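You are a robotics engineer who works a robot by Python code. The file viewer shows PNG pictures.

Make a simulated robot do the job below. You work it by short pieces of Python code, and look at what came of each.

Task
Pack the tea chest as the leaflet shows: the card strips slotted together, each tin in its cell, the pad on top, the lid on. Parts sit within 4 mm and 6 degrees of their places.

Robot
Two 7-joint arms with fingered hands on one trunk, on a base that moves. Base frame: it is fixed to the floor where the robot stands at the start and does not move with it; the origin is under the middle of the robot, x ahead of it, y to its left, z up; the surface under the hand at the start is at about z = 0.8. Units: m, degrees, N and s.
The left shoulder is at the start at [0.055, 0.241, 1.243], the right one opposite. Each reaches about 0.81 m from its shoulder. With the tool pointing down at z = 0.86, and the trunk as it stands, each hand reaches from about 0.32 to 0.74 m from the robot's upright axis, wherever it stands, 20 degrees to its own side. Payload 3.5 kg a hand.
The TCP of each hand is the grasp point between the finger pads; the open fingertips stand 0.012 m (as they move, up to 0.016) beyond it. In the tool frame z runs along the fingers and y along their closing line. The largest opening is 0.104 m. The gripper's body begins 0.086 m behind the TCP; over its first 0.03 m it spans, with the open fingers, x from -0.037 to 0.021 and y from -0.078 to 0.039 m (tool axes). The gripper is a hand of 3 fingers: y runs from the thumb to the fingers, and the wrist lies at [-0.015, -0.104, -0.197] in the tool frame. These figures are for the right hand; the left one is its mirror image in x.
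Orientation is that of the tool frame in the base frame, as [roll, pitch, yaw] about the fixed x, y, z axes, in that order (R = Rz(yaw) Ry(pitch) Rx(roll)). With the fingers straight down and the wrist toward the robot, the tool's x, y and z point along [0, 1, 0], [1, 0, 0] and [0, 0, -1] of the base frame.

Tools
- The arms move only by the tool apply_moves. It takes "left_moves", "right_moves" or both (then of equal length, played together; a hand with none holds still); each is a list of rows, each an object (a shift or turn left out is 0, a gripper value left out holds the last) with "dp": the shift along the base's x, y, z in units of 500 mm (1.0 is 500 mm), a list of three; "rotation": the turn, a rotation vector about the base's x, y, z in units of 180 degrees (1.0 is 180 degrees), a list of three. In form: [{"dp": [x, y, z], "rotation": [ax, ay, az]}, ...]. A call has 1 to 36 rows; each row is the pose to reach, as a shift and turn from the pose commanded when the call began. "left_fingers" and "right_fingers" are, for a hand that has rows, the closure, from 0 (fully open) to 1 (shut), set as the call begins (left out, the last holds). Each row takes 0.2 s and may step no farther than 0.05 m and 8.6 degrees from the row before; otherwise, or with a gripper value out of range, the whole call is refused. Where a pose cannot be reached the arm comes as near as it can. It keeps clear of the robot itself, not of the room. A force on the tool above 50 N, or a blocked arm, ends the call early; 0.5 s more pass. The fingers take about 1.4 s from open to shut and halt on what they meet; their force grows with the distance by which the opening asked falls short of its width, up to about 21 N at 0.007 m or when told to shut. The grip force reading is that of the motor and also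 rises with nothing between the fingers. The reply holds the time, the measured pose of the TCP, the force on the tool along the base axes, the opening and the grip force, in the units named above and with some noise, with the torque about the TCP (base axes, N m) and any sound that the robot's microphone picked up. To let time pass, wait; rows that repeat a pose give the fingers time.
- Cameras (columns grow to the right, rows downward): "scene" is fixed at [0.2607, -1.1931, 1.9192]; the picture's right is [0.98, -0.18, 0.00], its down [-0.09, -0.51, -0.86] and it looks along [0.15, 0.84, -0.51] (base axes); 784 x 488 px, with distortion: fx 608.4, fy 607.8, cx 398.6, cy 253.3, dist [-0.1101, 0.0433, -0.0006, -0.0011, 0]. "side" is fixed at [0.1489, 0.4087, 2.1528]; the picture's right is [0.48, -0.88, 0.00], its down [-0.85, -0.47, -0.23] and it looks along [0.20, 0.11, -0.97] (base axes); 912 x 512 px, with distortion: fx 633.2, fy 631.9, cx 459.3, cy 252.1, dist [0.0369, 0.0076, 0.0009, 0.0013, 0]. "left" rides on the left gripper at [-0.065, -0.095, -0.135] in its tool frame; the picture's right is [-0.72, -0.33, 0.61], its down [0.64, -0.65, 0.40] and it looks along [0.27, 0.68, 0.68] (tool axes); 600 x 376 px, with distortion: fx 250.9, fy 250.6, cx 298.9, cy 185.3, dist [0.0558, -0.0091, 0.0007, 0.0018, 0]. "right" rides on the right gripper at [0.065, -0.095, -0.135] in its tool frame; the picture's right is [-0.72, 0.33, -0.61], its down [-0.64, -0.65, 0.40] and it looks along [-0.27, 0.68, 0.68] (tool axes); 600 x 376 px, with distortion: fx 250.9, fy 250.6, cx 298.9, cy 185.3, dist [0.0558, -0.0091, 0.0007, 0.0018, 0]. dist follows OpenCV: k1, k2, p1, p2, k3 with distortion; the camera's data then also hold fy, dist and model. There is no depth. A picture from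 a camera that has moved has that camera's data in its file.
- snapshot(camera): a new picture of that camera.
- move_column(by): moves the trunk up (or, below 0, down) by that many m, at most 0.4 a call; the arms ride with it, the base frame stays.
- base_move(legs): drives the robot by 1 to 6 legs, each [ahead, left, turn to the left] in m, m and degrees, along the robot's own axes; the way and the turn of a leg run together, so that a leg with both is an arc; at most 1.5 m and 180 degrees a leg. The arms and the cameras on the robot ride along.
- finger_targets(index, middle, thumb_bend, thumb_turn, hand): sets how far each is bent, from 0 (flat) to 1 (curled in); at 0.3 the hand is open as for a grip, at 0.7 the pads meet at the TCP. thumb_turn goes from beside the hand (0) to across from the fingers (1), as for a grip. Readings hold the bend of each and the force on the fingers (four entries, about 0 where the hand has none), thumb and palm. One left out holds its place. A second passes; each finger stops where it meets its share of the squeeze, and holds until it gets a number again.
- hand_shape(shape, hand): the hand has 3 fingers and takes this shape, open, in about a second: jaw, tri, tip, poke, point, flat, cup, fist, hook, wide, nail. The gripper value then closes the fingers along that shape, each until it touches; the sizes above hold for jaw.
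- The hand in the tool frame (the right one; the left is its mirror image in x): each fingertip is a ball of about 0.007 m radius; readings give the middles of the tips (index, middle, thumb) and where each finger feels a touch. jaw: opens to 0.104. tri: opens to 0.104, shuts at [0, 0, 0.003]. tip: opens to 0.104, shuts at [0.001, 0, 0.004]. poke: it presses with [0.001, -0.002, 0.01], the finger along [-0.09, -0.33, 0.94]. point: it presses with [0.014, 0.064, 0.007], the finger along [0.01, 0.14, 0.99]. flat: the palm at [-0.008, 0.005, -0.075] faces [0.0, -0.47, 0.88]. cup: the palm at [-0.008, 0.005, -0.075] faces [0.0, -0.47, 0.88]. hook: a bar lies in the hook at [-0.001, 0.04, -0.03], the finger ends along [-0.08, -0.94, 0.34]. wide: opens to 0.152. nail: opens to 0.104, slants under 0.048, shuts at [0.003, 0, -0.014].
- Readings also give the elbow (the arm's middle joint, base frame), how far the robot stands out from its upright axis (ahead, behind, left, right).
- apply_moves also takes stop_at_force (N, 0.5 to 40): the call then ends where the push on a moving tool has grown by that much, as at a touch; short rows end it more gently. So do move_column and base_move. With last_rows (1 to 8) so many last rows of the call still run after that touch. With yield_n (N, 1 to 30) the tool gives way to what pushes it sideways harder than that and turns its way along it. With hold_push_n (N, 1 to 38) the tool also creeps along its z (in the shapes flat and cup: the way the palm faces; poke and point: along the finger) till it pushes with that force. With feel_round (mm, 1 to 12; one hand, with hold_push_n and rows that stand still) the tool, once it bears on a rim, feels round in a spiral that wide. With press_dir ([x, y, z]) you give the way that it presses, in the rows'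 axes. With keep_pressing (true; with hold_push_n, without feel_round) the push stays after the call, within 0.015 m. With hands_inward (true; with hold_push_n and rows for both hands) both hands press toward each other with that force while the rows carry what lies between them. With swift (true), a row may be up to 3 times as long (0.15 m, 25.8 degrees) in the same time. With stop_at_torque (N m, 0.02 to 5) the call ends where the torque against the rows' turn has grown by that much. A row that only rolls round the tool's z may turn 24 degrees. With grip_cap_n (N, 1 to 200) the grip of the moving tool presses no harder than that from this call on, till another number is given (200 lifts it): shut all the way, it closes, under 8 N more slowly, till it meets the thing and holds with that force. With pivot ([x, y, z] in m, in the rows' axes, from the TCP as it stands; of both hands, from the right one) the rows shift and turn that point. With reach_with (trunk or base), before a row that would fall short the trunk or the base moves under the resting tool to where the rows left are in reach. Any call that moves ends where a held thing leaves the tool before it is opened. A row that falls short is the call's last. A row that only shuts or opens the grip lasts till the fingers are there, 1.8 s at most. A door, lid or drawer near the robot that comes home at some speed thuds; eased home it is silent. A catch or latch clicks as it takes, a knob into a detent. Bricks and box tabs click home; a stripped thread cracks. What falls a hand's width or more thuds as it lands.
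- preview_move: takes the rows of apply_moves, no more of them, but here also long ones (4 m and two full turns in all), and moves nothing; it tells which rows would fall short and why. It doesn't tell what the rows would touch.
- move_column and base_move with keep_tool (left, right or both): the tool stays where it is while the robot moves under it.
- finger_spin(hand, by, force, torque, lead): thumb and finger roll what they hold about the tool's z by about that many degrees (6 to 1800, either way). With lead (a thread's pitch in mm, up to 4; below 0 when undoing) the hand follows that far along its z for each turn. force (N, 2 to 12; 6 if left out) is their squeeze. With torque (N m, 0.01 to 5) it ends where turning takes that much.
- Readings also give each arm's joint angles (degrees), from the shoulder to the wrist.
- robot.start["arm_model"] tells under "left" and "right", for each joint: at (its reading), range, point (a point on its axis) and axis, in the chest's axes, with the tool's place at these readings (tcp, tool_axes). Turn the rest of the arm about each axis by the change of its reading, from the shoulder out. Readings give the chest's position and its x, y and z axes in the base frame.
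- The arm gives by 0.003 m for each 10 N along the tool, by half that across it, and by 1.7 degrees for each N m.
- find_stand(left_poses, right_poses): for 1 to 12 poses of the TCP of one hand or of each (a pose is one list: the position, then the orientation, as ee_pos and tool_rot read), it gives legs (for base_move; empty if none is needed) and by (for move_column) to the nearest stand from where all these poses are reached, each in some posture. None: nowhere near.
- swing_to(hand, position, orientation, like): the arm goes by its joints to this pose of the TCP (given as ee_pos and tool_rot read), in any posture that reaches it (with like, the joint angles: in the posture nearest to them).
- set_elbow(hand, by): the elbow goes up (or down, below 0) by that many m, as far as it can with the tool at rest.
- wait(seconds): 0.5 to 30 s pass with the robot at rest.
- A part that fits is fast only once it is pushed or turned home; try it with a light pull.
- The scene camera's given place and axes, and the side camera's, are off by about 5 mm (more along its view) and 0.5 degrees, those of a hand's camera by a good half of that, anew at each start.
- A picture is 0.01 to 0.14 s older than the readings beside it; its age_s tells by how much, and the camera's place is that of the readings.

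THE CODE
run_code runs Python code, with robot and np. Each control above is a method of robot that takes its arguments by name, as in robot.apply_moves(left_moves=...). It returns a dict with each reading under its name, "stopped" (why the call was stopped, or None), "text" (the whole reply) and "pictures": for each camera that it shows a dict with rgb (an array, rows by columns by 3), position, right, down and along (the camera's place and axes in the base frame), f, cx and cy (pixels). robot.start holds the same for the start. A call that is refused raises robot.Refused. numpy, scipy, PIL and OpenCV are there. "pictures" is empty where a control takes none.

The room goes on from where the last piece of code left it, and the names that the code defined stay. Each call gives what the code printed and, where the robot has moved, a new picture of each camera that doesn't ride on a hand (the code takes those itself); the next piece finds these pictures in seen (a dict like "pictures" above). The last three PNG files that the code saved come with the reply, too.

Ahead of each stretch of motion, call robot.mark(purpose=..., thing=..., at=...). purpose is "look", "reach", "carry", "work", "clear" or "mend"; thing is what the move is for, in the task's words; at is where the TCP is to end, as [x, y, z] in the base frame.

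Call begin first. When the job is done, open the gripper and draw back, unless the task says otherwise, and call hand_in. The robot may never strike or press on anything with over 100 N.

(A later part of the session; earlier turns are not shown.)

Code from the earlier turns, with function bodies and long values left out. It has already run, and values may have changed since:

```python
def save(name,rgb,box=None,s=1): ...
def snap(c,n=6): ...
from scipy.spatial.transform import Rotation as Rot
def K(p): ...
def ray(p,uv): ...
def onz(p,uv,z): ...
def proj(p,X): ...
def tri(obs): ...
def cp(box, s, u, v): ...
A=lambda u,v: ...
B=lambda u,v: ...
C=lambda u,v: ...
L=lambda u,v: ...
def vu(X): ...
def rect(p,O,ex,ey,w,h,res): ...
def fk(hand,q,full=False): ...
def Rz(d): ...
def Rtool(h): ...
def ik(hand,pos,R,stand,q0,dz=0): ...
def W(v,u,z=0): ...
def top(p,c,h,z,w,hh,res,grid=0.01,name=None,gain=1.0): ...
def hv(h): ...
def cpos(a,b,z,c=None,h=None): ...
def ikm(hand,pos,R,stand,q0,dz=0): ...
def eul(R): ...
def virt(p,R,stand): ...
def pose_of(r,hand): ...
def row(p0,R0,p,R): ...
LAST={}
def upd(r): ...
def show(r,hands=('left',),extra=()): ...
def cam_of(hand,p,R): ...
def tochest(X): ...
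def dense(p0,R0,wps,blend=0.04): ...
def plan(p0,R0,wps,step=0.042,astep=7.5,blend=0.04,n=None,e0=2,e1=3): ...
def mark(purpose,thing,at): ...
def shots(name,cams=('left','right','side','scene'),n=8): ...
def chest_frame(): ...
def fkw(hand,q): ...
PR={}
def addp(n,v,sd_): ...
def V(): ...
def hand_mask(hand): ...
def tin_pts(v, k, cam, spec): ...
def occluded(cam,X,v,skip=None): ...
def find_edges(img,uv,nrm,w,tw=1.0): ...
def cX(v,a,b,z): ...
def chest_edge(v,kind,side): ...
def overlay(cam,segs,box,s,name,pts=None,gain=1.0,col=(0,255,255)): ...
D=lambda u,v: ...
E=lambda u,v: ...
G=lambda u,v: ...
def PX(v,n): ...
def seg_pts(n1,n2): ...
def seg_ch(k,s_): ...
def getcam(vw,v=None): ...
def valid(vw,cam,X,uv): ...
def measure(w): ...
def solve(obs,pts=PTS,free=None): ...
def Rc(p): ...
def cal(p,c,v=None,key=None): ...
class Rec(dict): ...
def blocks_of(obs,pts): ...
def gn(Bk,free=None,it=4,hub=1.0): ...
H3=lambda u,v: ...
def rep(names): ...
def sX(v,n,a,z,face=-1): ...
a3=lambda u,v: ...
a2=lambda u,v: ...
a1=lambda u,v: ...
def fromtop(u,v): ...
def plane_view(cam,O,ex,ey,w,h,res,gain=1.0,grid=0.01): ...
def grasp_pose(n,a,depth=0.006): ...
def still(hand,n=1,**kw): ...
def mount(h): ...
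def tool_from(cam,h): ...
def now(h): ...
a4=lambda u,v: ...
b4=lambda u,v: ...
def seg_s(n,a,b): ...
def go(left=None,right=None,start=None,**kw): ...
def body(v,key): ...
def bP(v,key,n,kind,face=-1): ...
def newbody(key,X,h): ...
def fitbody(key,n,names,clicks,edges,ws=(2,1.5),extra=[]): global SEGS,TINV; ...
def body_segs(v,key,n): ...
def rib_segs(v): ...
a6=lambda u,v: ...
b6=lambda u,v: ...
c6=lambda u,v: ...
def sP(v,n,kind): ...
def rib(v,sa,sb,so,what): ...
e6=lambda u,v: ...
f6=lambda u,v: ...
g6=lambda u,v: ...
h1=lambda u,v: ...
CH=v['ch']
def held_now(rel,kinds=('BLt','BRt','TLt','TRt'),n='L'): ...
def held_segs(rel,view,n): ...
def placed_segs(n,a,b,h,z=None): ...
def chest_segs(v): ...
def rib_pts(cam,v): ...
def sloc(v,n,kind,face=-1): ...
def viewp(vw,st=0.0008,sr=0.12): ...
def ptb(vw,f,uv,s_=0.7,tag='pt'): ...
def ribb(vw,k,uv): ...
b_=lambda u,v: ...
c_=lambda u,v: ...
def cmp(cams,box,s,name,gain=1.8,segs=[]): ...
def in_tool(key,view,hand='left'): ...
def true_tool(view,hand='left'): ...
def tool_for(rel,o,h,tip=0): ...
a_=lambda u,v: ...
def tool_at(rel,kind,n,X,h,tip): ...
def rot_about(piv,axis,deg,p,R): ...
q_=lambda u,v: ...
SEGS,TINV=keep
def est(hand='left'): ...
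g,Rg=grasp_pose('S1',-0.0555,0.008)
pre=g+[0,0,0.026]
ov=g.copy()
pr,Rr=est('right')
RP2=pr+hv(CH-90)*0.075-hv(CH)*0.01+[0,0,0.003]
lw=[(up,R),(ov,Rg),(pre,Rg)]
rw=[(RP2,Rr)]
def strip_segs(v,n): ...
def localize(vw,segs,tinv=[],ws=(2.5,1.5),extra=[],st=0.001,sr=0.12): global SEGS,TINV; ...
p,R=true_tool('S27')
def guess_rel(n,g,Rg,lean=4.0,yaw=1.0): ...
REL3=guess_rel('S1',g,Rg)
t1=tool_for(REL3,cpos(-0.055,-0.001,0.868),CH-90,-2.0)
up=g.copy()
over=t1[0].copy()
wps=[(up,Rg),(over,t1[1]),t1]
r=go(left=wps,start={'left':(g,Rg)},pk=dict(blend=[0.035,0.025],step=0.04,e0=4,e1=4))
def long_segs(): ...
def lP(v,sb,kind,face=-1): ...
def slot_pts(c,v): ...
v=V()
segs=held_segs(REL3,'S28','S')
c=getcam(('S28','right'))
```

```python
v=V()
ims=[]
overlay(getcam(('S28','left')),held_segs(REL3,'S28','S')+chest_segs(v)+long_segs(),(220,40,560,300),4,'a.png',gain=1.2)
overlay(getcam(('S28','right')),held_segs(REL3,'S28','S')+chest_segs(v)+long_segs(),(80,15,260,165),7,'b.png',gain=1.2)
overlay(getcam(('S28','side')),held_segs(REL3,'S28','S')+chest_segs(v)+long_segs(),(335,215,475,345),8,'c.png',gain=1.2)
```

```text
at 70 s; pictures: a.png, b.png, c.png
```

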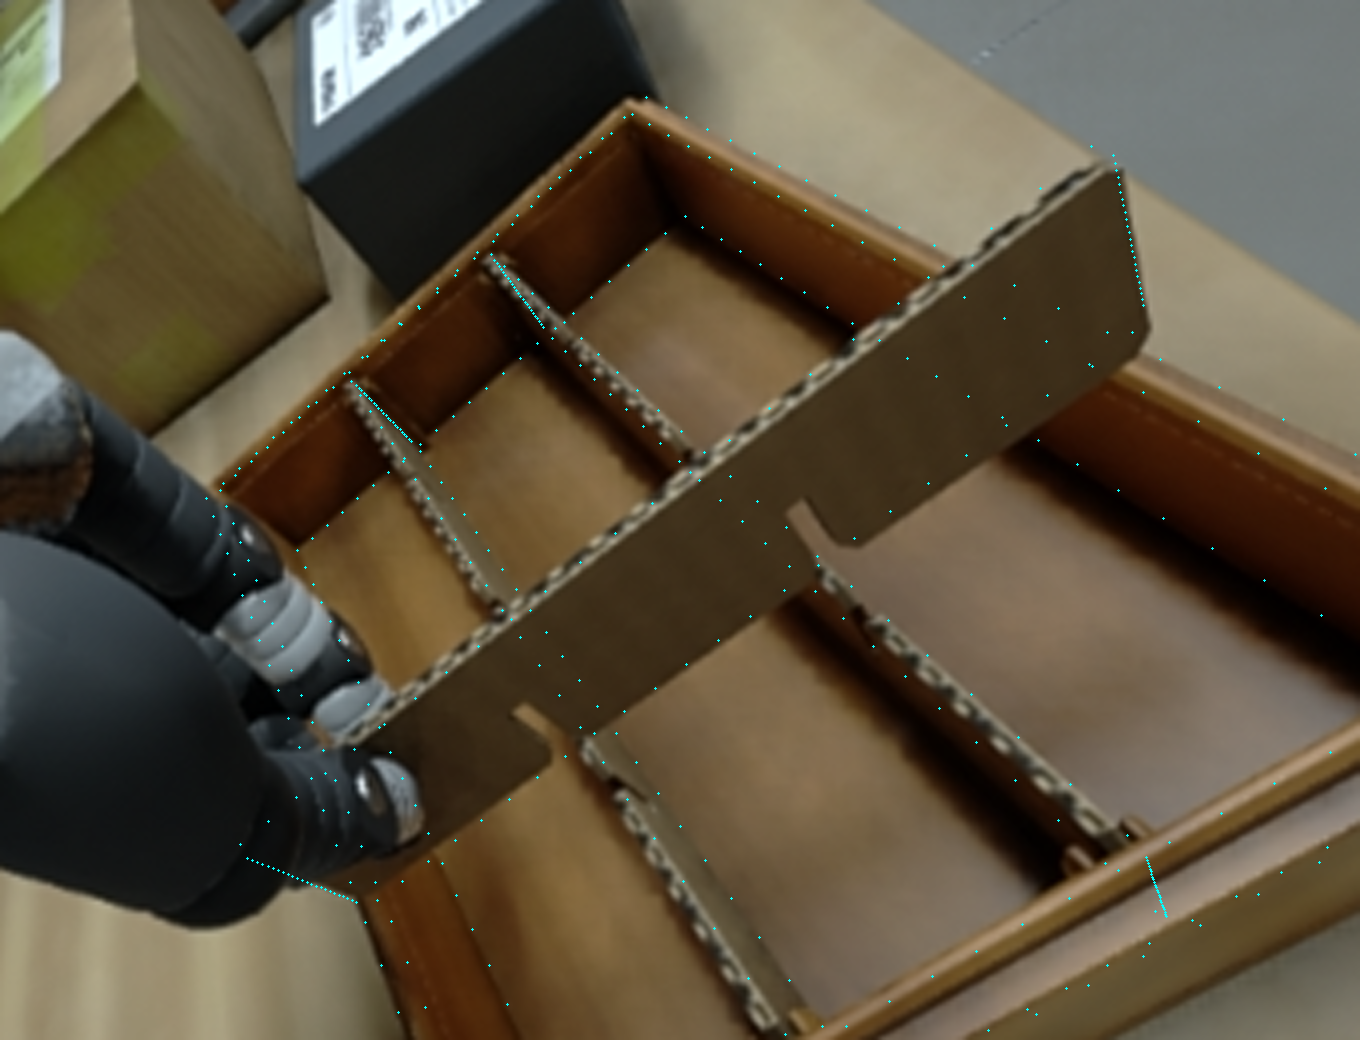

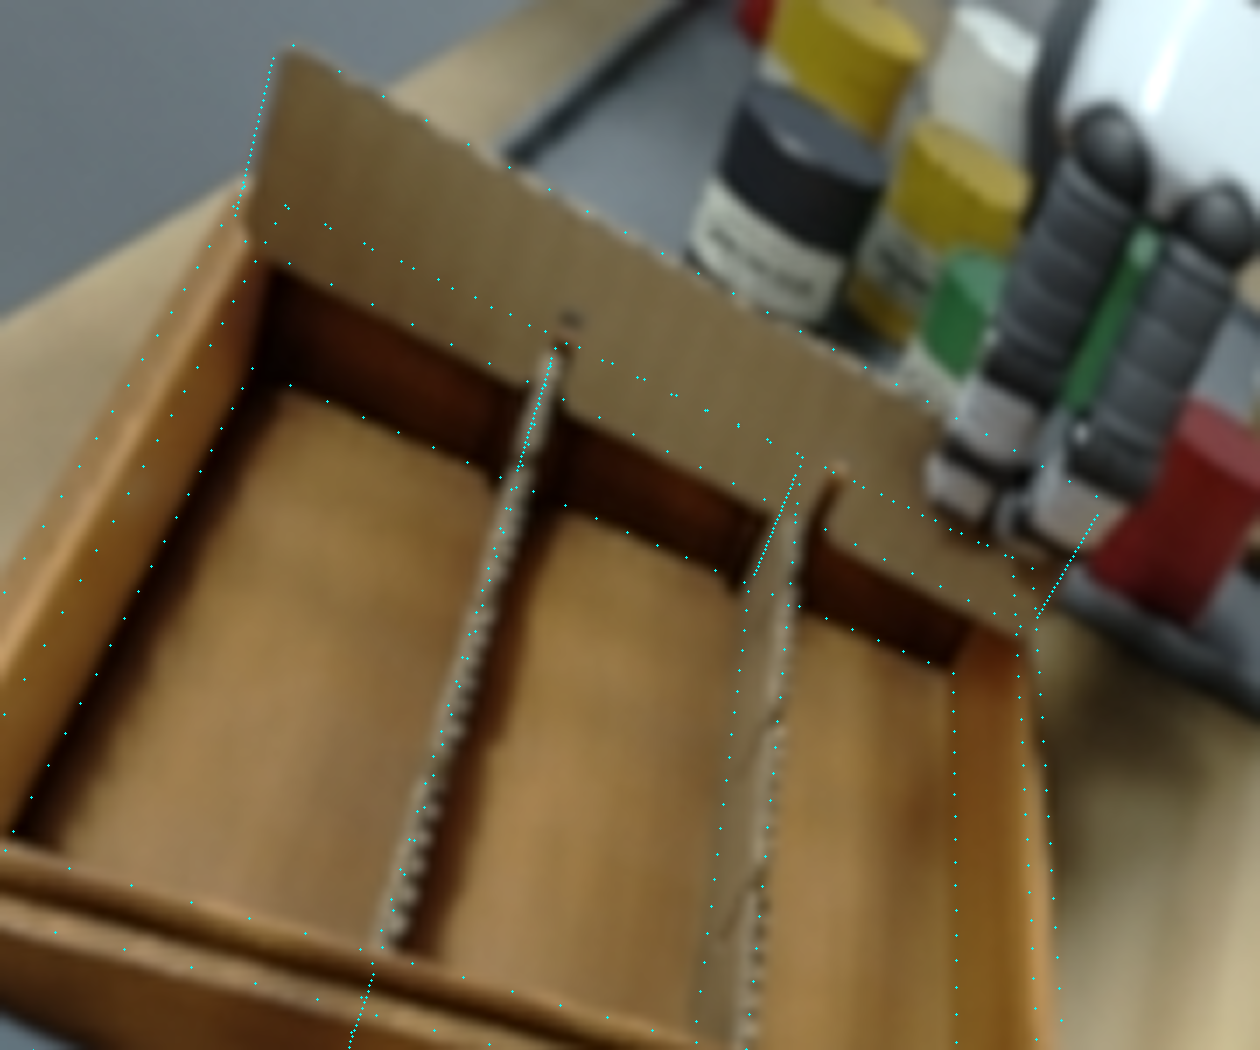

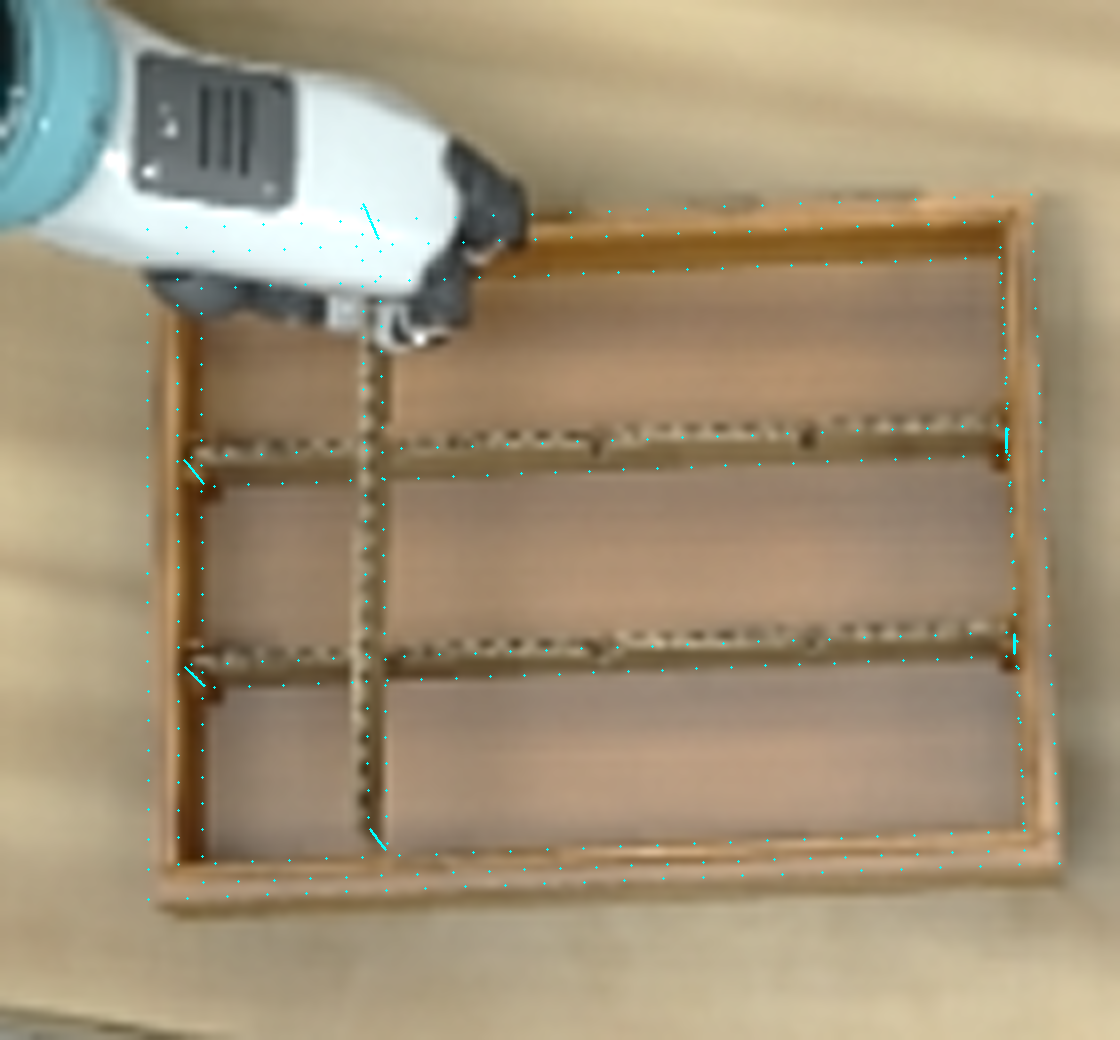

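```python
def seg_l(sb,a,b,fc): return lambda v:(lP(v,sb,a,fc),lP(v,sb,b,fc))
vwL=('S28','left'); vwR=('S28','right'); vwS=('S28','side')
bl=(220,40); br=(80,15); bs=(335,215)
localize(vwL,[(seg_ch('fl','F'),0.02,0.2),(seg_ch('fl','F'),0.75,0.98),(seg_ch('fl','R'),0.03,0.28),(seg_ch('fl','R'),0.38,0.58),(seg_ch('fl','R'),0.72,0.95),(seg_ch('ot','F'),0.02,0.2),(seg_ch('ot','F'),0.6,0.98),(seg_ch('ot','L'),0.45,0.7),(seg_ch('fl','B'),0.1,0.3)])
localize(vwR,[(seg_ch('fl','F'),0.05,0.8),(seg_ch('fl','L'),0.03,0.28),(seg_ch('fl','L'),0.38,0.58),(seg_ch('fl','L'),0.72,0.95),(seg_ch('fl','B'),0.05,0.7),(seg_ch('ot','R'),0.05,0.55),(seg_ch('ot','B'),0.05,0.7)])
v=V()
overlay(getcam(vwL),chest_segs(v)+long_segs(),(220,40,560,376),4,'a.png',gain=1.4,pts=rib_pts(getcam(vwL),v)+slot_pts(getcam(vwL),v))
overlay(getcam(vwR),chest_segs(v)+long_segs(),(50,15,260,215),6,'b.png',gain=1.4,pts=rib_pts(getcam(vwR),v)+slot_pts(getcam(vwR),v))
print({k:round(v[k],5) for k in v if k.startswith('s_') or k.startswith('r_') or k in('cia','cib','ciz','cz','cfz','cx','cy','ch')})
```

```text
('S28', 'left') corr [0.33, 0.12, 0.39, 0.07, 0.23, 0.03] res [0.04, 0.06, 0.08, -0.01, -0.08, -0.04, 0.03]
('S28', 'right') corr [0.81, -0.06, -1.57, 0.05, 0.41, -0.05] res [0.14, 0.2, 0.11, 0.0, -0.21, -0.2, 0.17]
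{'cx': 0.30702, 'cy': 0.62044, 'ch': 31.36004, 'cz': 0.84767, 'cia': 0.10875, 'cib': 0.08101, 'ciz': 0.85246, 'cfz': 0.81174, 's_top': 0.84518, 's_bot': 0.80544, 's_LL': 0.10798, 's_SL': 0.0805, 's_p': 0.05508, 's_mid': 0.82617, 's_mid2': 0.82534, 's_t': 0.00296, 's_ch': 0.00227, 's_sw': 0.00222, 'r_pr': 0.00468, 'r_o': 0.00399, 'r_t': 0.002, 'r_z': 0.84675, 's_chv': 0.0041}
at 70 s; pictures: a.png, b.png
```

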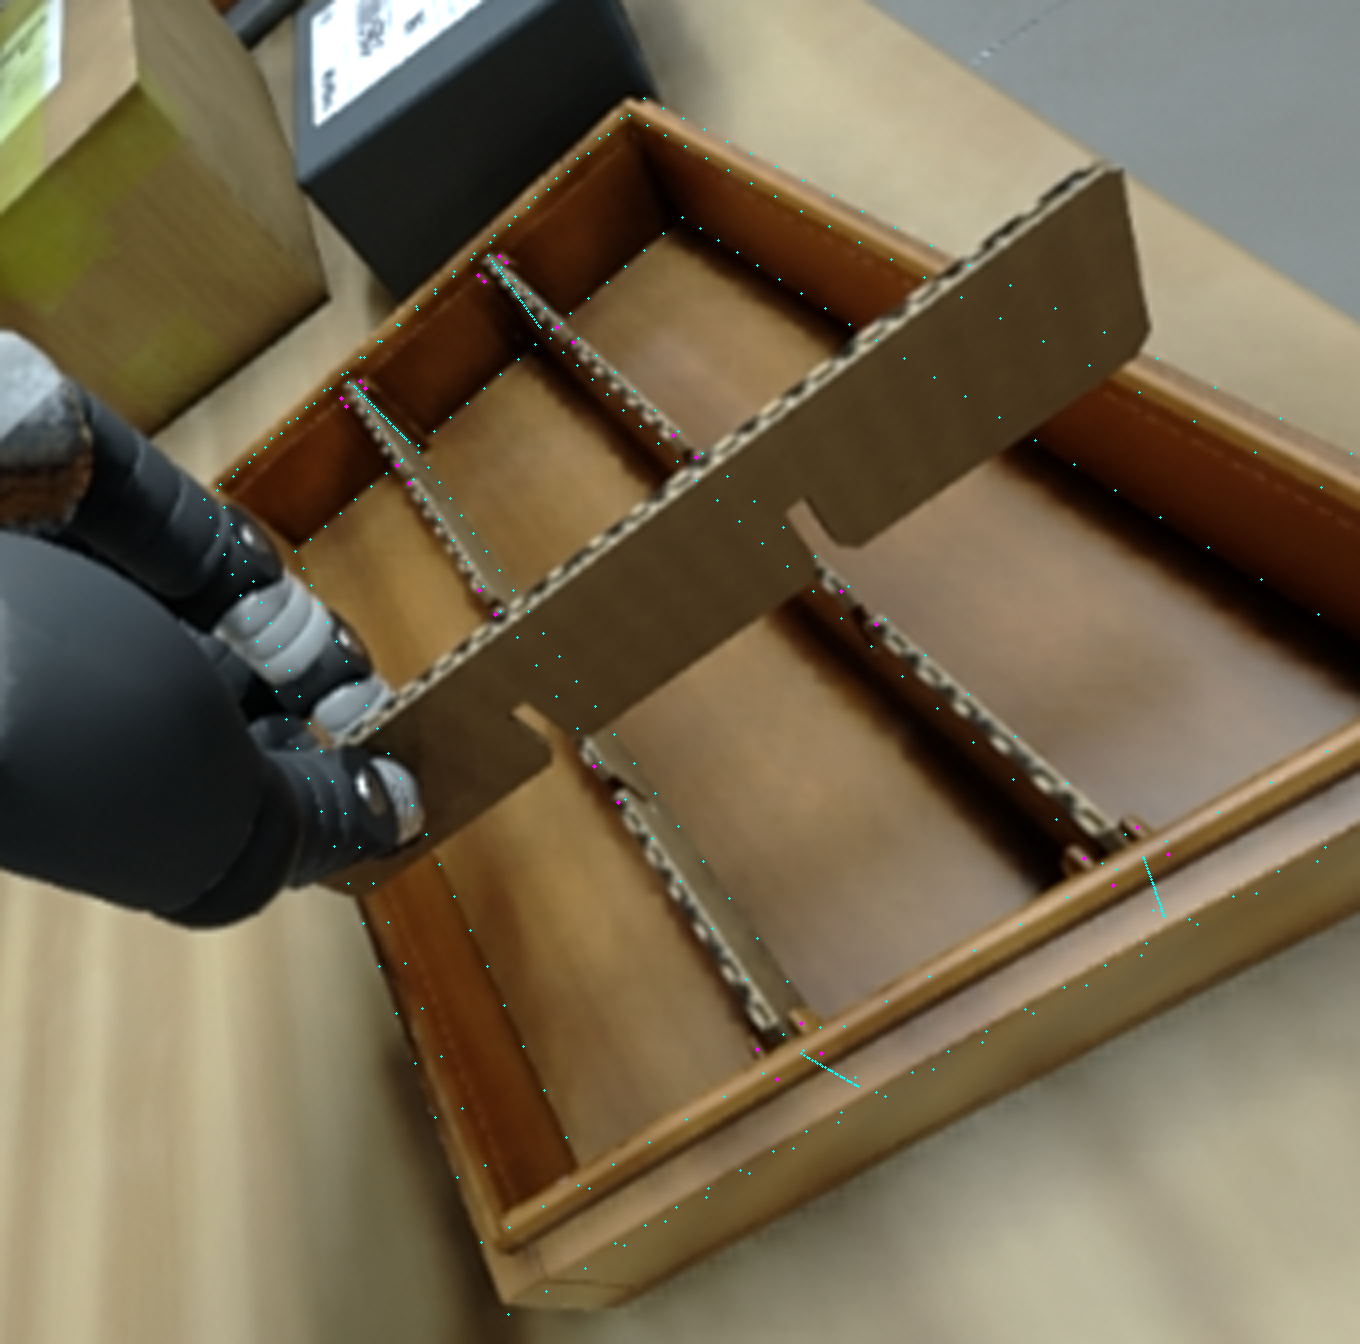

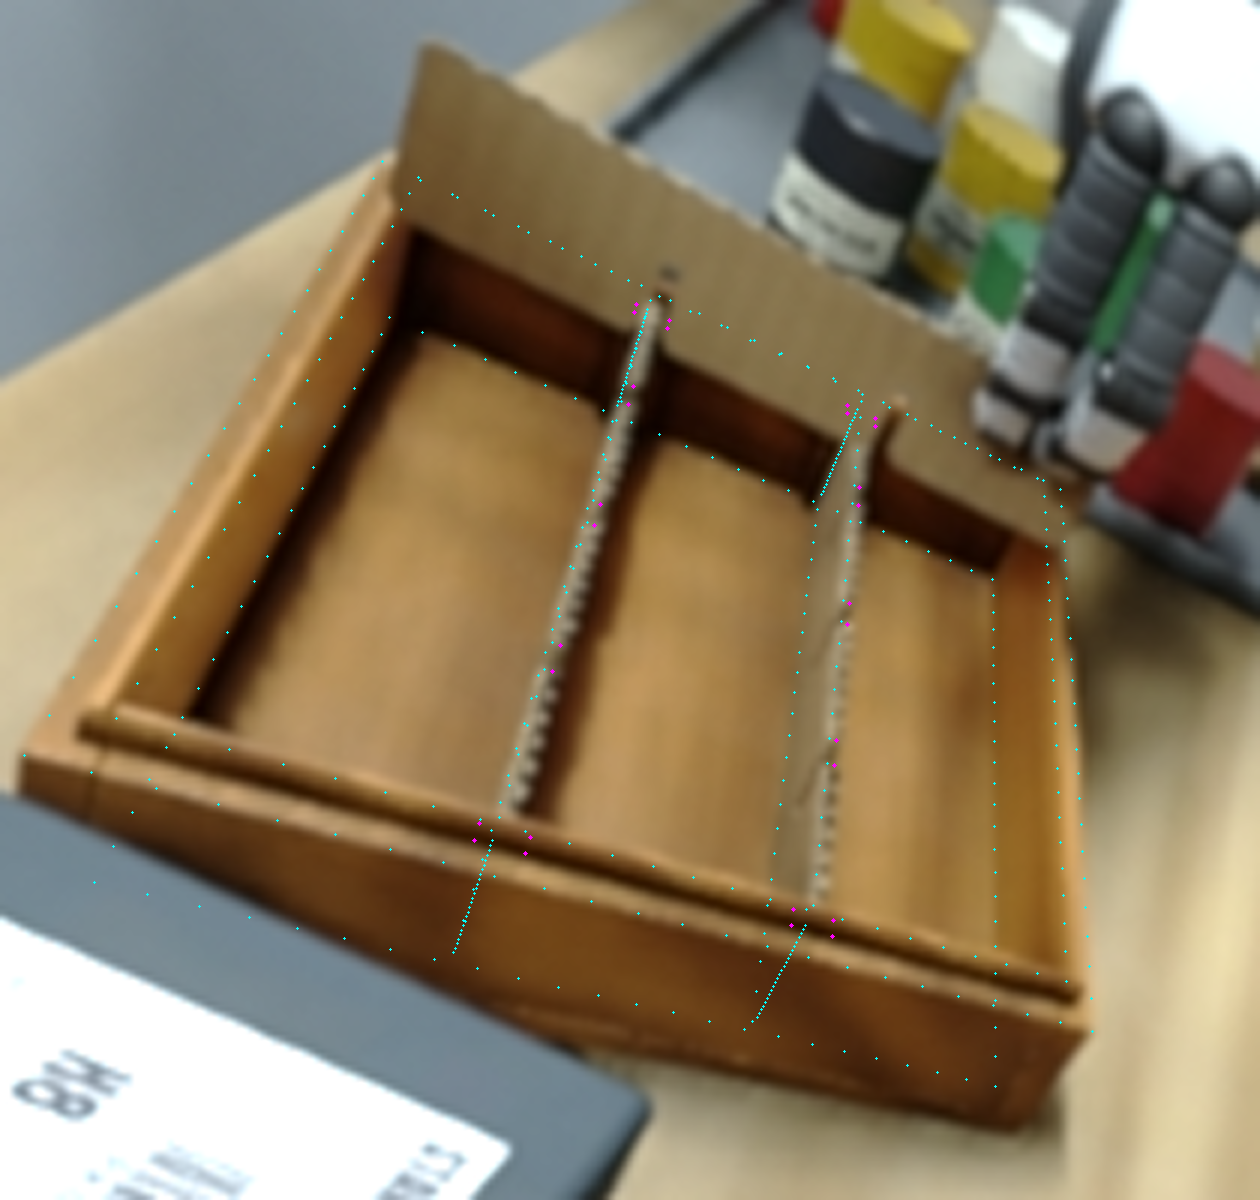

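```python
p,R=true_tool('S28'); o=p+R@REL3[0]
nm=newbody('A1',o,CH-90)
Rb=R@REL3[1]; print(tochest(o), Rot.from_matrix(Rz(CH-180).T@Rb).as_rotvec(degrees=True))
rv=Rot.from_matrix(Rz(CH-180).T@Rb).as_rotvec(degrees=True)
PR['A1Rx'][0]=rv[0]; PR['A1Ry'][0]=rv[1]
cl=[(vwL,'TRe',cp(bl,4,1122,170),0.7),(vwL,'BRe',cp(bl,4,1151,328),0.7),(vwL,'BRt',cp(bl,4,1138,357),0.9),(vwL,0.5,cp(bl,4,794,505),0.8),(vwL,-0.5,cp(bl,4,519,708),0.8),(vwL,(0.5,1),cp(bl,4,858,548),1.0),(vwL,'BLt',cp(bl,4,368,897),1.5),
    (vwS,'TRt0',cp(bs,8,366,826),0.8)]
ed=[(vwL,'BLt','BRt',0.02,0.1,-1),(vwL,'BLt','BRt',0.15,0.28,-1),(vwL,'BLt','BRt',0.39,0.6,-1),(vwL,'BLt','BRt',0.72,0.97,-1),(vwL,'TRe','BRe',0.1,0.9,-1),
    (vwR,'BLt','BRt',0.03,0.28,1),(vwR,'BLt','BRt',0.39,0.6,1),(vwR,'BLt','BRt',0.72,0.97,1),(vwR,'TRe','BRe',0.1,0.7,1),(vwR,'TLt','TRt',0.35,0.97,-1)]
fitbody('A1','S',nm,cl,ed)
v=V()
print(tochest([bP(v,'A1','S',k,0) for k in('BLt','BRt','TLt','TRt','BLe','BRe')]).round(4))
def body_segs(key,n,fc=-1):
    v=V(); return [(bP(v,key,n,a,fc),bP(v,key,n,b,fc)) for a,b in[('TLt','TRt'),('BLt','BRt'),('TLe','BLe'),('TRe','BRe')]]
def body_pts(key,n,cam,fc=-1):
    v=V(); return [proj(cam,bP(v,key,n,k,fc)) for k in(0.5,-0.5,(0.5,1),(0.5,-1),(-0.5,1),(-0.5,-1),'BLt','BRt')]
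overlay(getcam(vwL),body_segs('A1','S'),(280,60,520,280),6,'a.png',gain=1.4,pts=body_pts('A1','S',getcam(vwL)))
overlay(getcam(vwR),body_segs('A1','S',1),(100,15,250,120),9,'b.png',gain=1.4,pts=body_pts('A1','S',getcam(vwR),1))
overlay(getcam(vwS),body_segs('A1','S',0)[:2],(360,235,410,335),12,'c.png',gain=1.1,pts=slot_pts(getcam(vwS),v))
REL4=in_tool('A1','S28'); print(REL4)
```

```text
[-0.052  -0.0021  0.867 ] [-0.1228 -2.1276  0.1036]
  click (('S28', 'left'), 'TRe') [0.1 3. ]
  click (('S28', 'left'), -0.5) [-2.3  1.5]
  click (('S28', 'side'), 'TRt0') [-1.2 -2.4]
  edges [('left', 30, -0.02), ('left', 38, 0.02), ('left', 35, 0.04), ('left', 40, 0.0), ('right', 40, 0.13), ('right', 40, -0.06), ('right', 40, -0.01), ('right', 40, 0.14), ('right', 38, 0.09)]
   A1X 0.2796±0.0001; A1Y 0.6660±0.0001; A1Z 0.8674±0.0001; A1H -60.4601±0.1102; A1Rx -0.3154±0.4584; A1Ry -1.6430±0.1359
[[-0.0507  0.0784  0.8651]
 [-0.0557 -0.0779  0.8696]
 [-0.0505  0.0796  0.9049]
 [-0.0554 -0.0768  0.9093]
 [-0.0506  0.0808  0.8692]
 [-0.0557 -0.08    0.8738]]
(array([-0.0532, -0.0024,  0.0311]), array([[-0.9998, -0.0161, -0.0074],
       [-0.0166,  0.9971,  0.0742],
       [ 0.0062,  0.0743, -0.9972]]))
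at 70 s; pictures: a.png, b.png, c.png
```

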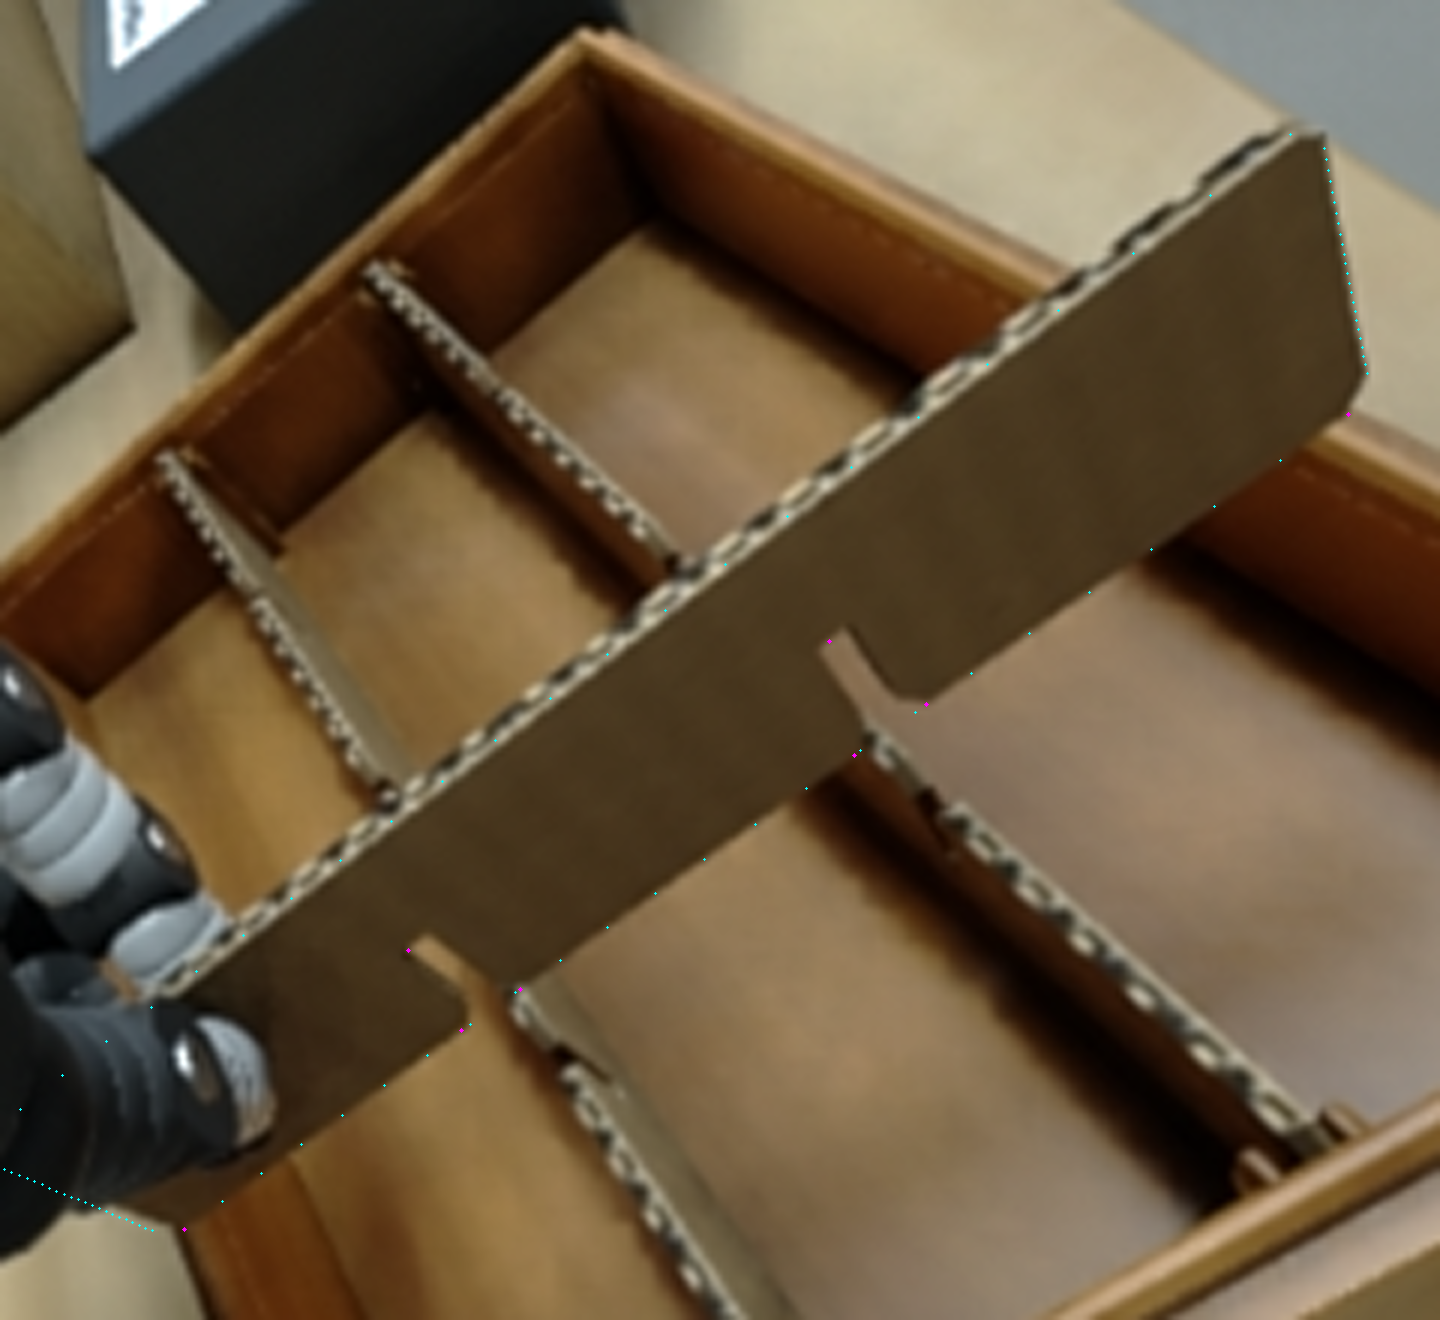

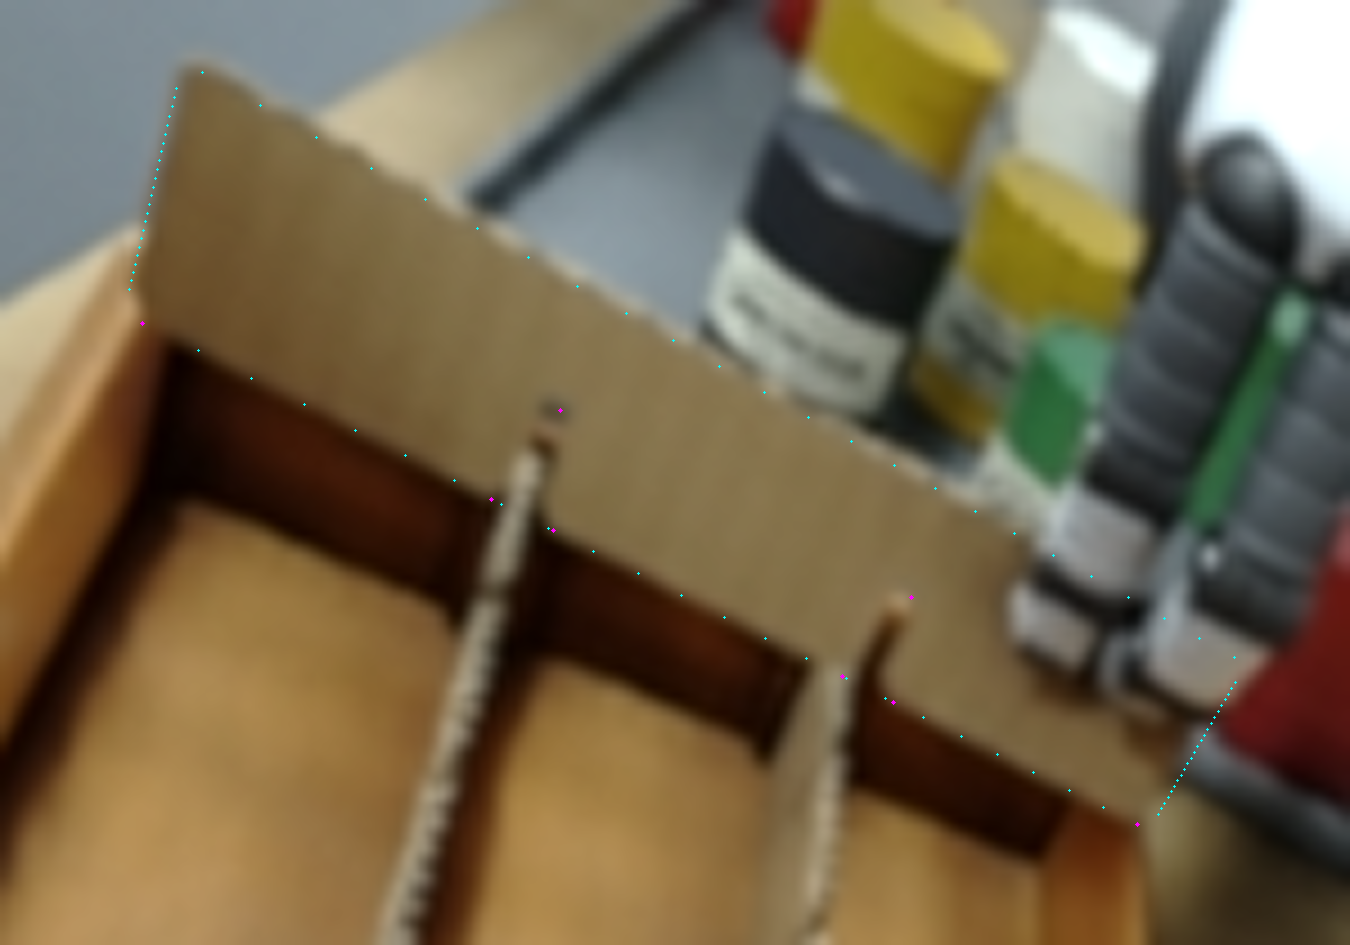

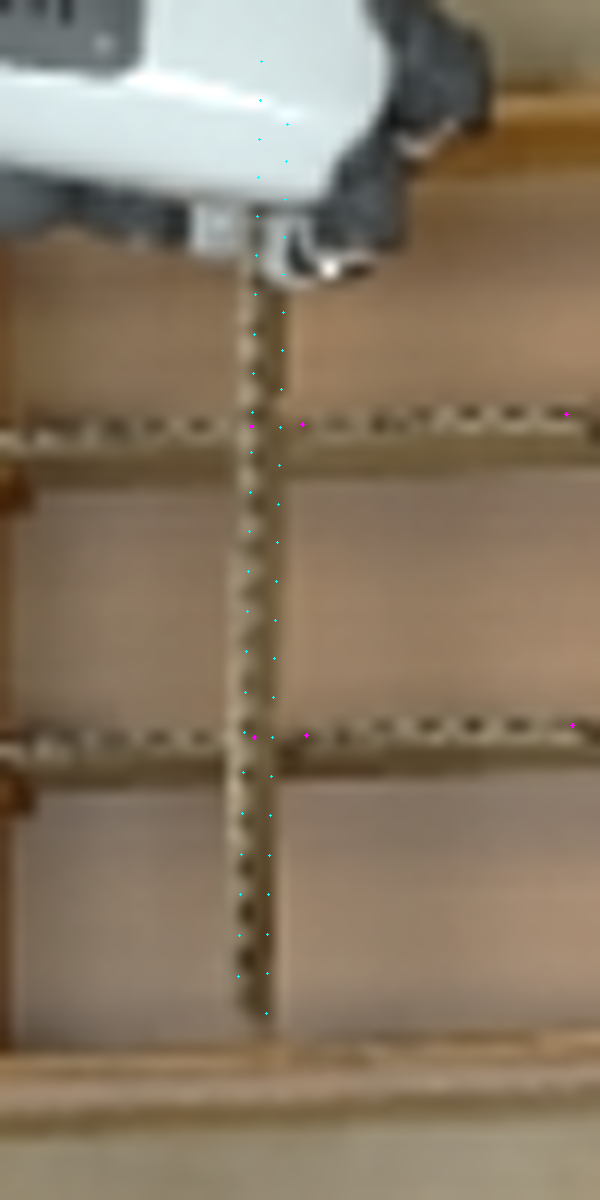

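```python
def joint(key,n,names,clicks,edges,csegs,ws=(2,1.5),extra=[],infl=2.0,verbose=True):
    global SEGS,TINV
    Bh=[(lambda v,vw=vw,k=k,uv=uv,s_=s_,fc=fc:(proj(getcam(vw,v),bP(v,key,n,k,fc))-uv)/s_,(vw,k)) for vw,k,uv,s_,fc in [(c+(-1,))[:5] for c in clicks]]+extra
    keep=SEGS,TINV; TINV=[]
    SEGS=[(vw,(lambda v,a=a,b=b,fc=fc:(bP(v,key,n,a,fc),bP(v,key,n,b,fc))),t0,t1) for vw,a,b,t0,t1,fc in edges]+csegs
    if Bh: gn(Bh,[k for k in names if k.startswith(key)],it=4,hub=2)
    for w in ws:
        ob=[(a,b,c,d,s_*infl,t) for a,b,c,d,s_,t in measure(w)]; Be=blocks_of(ob,{})[:-1]; sd_,cost=gn(Bh+Be,names,it=2,hub=2)
    SEGS,TINV=keep; v=V()
    if verbose:
        for f,tag in Bh:
            if abs(f(v)).max()>1.3: print('  click',tag,f(v).round(1))
        print('  edges',[(t[1][1][0],round(float(np.median(f(v))*t[2]),2)) for f,t in Be])
        print('  ','; '.join(f"{k} {v[k]:.4f}±{sd_[k]:.4f}" for k in names))
csL=[(vwL,f,a,b) for f,a,b in [(seg_ch('fl','F'),0.02,0.2),(seg_ch('fl','F'),0.75,0.98),(seg_ch('fl','R'),0.03,0.28),(seg_ch('fl','R'),0.38,0.58),(seg_ch('fl','R'),0.72,0.95),(seg_ch('ot','F'),0.02,0.2),(seg_ch('ot','F'),0.6,0.98),(seg_ch('fl','B'),0.1,0.3)]]
csR=[(vwR,f,a,b) for f,a,b in [(seg_ch('fl','F'),0.05,0.8),(seg_ch('fl','L'),0.03,0.28),(seg_ch('fl','L'),0.38,0.58),(seg_ch('fl','L'),0.72,0.95),(seg_ch('fl','B'),0.05,0.7),(seg_ch('ot','R'),0.05,0.55),(seg_ch('ot','B'),0.05,0.7)]]
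b6=(280,60); b9=(100,15); b12=(360,235)
cl=[(vwL,'BRe',cp(b6,6,1367,372),0.7),(vwL,'BRt',cp(b6,6,1347,415),0.9),(vwL,0.5,cp(b6,6,832,637),0.6),(vwL,-0.5,cp(b6,6,420,942),0.6),(vwL,(0.5,1),cp(b6,6,922,703),1.0),(vwL,(-0.5,-1),cp(b6,6,466,1026),1.0),(vwL,'BLt',cp(b6,6,182,1228),1.5),
    (vwR,0.5,cp(b9,9,553,403),0.7,1),(vwR,-0.5,cp(b9,9,903,597),0.7,1),
    (vwS,'TRt0',cp(b12,12,247,990),0.8)]
ed2=ed+[(vwS,'TLt','TRt',0.3,0.97,-1),(vwS,'BLt','BRt',0.22,0.9,1)]
ex=[ribb(vwL,(-1,-1,-1,'ri'),cp(bl,4,1134,826)),ribb(vwL,(-1,-1,1,'ri'),cp(bl,4,1078,856)),ribb(vwL,(-1,1,-1,'ri'),cp(bl,4,799,1018))]
vp=[vw[0]+vw[1]+'_'+t+k for vw in(vwL,vwR) for t in 'tr' for k in 'xyz']
joint('A1','S',nm+vp,cl,ed2,csL+csR,extra=ex)
v=V()
print(tochest([bP(v,'A1','S',k,0) for k in('BLt','BRt','TLt','TRt','BLe','BRe')]).round(4))
overlay(getcam(vwL),body_segs('A1','S'),(280,60,520,280),6,'a.png',gain=1.4,pts=body_pts('A1','S',getcam(vwL)))
overlay(getcam(vwR),body_segs('A1','S',1),(100,15,250,120),9,'b.png',gain=1.4,pts=body_pts('A1','S',getcam(vwR),1))
overlay(getcam(vwS),body_segs('A1','S',-1)[:1]+body_segs('A1','S',1)[1:2],(360,235,410,335),12,'c.png',gain=1.1,pts=slot_pts(getcam(vwS),v))
REL4=in_tool('A1','S28'); print(REL4)
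```

```text
click (('S28', 'left'), -0.5) [-2.2  0.6]
  edges [('l', -0.05), ('l', -0.02), ('l', 0.06), ('l', 0.12), ('r', 0.25), ('r', -0.02), ('r', -0.09), ('r', 0.43), ('r', -0.24), ('s', 0.52), ('s', -0.16), ('l', 0.02), ('l', 0.18), ('l', 0.08), ('l', 0.02), ('l', -0.05), ('l', -0.35), ('l', 0.06), ('r', -0.0), ('r', 0.15), ('r', 0.09), ('r', 0.01), ('r', -0.28), ('r', -0.47), ('r', 0.04)]
   A1X 0.2791±0.0002; A1Y 0.6660±0.0002; A1Z 0.8672±0.0003; A1H -60.3392±0.2065; A1Rx -1.0767±0.6197; A1Ry -1.4932±0.2553; S28left_tx 0.0001±0.0004; S28left_ty 0.0004±0.0004; S28left_tz -0.0007±0.0003; S28left_rx 0.0508±0.0761; S28left_ry 0.0411±0.0851; S28left_rz 0.0088±0.0939; S28right_tx 0.0005±0.0007; S28right_ty -0.0009±0.0006; S28right_tz 0.0003±0.0007; S28right_rx 0.0161±0.0838; S28right_ry 0.0740±0.0858; S28right_rz -0.0434±0.0986
[[-0.0511  0.078   0.8652]
 [-0.0557 -0.0783  0.8693]
 [-0.0503  0.0791  0.9049]
 [-0.0549 -0.0773  0.909 ]
 [-0.0509  0.0804  0.8692]
 [-0.0557 -0.0805  0.8734]]
(array([-0.0537, -0.002 ,  0.0319]), array([[-0.9998, -0.0148, -0.0098],
       [-0.0156,  0.9961,  0.0868],
       [ 0.0084,  0.087 , -0.9962]]))
at 70 s; pictures: a.png, b.png, c.png
```

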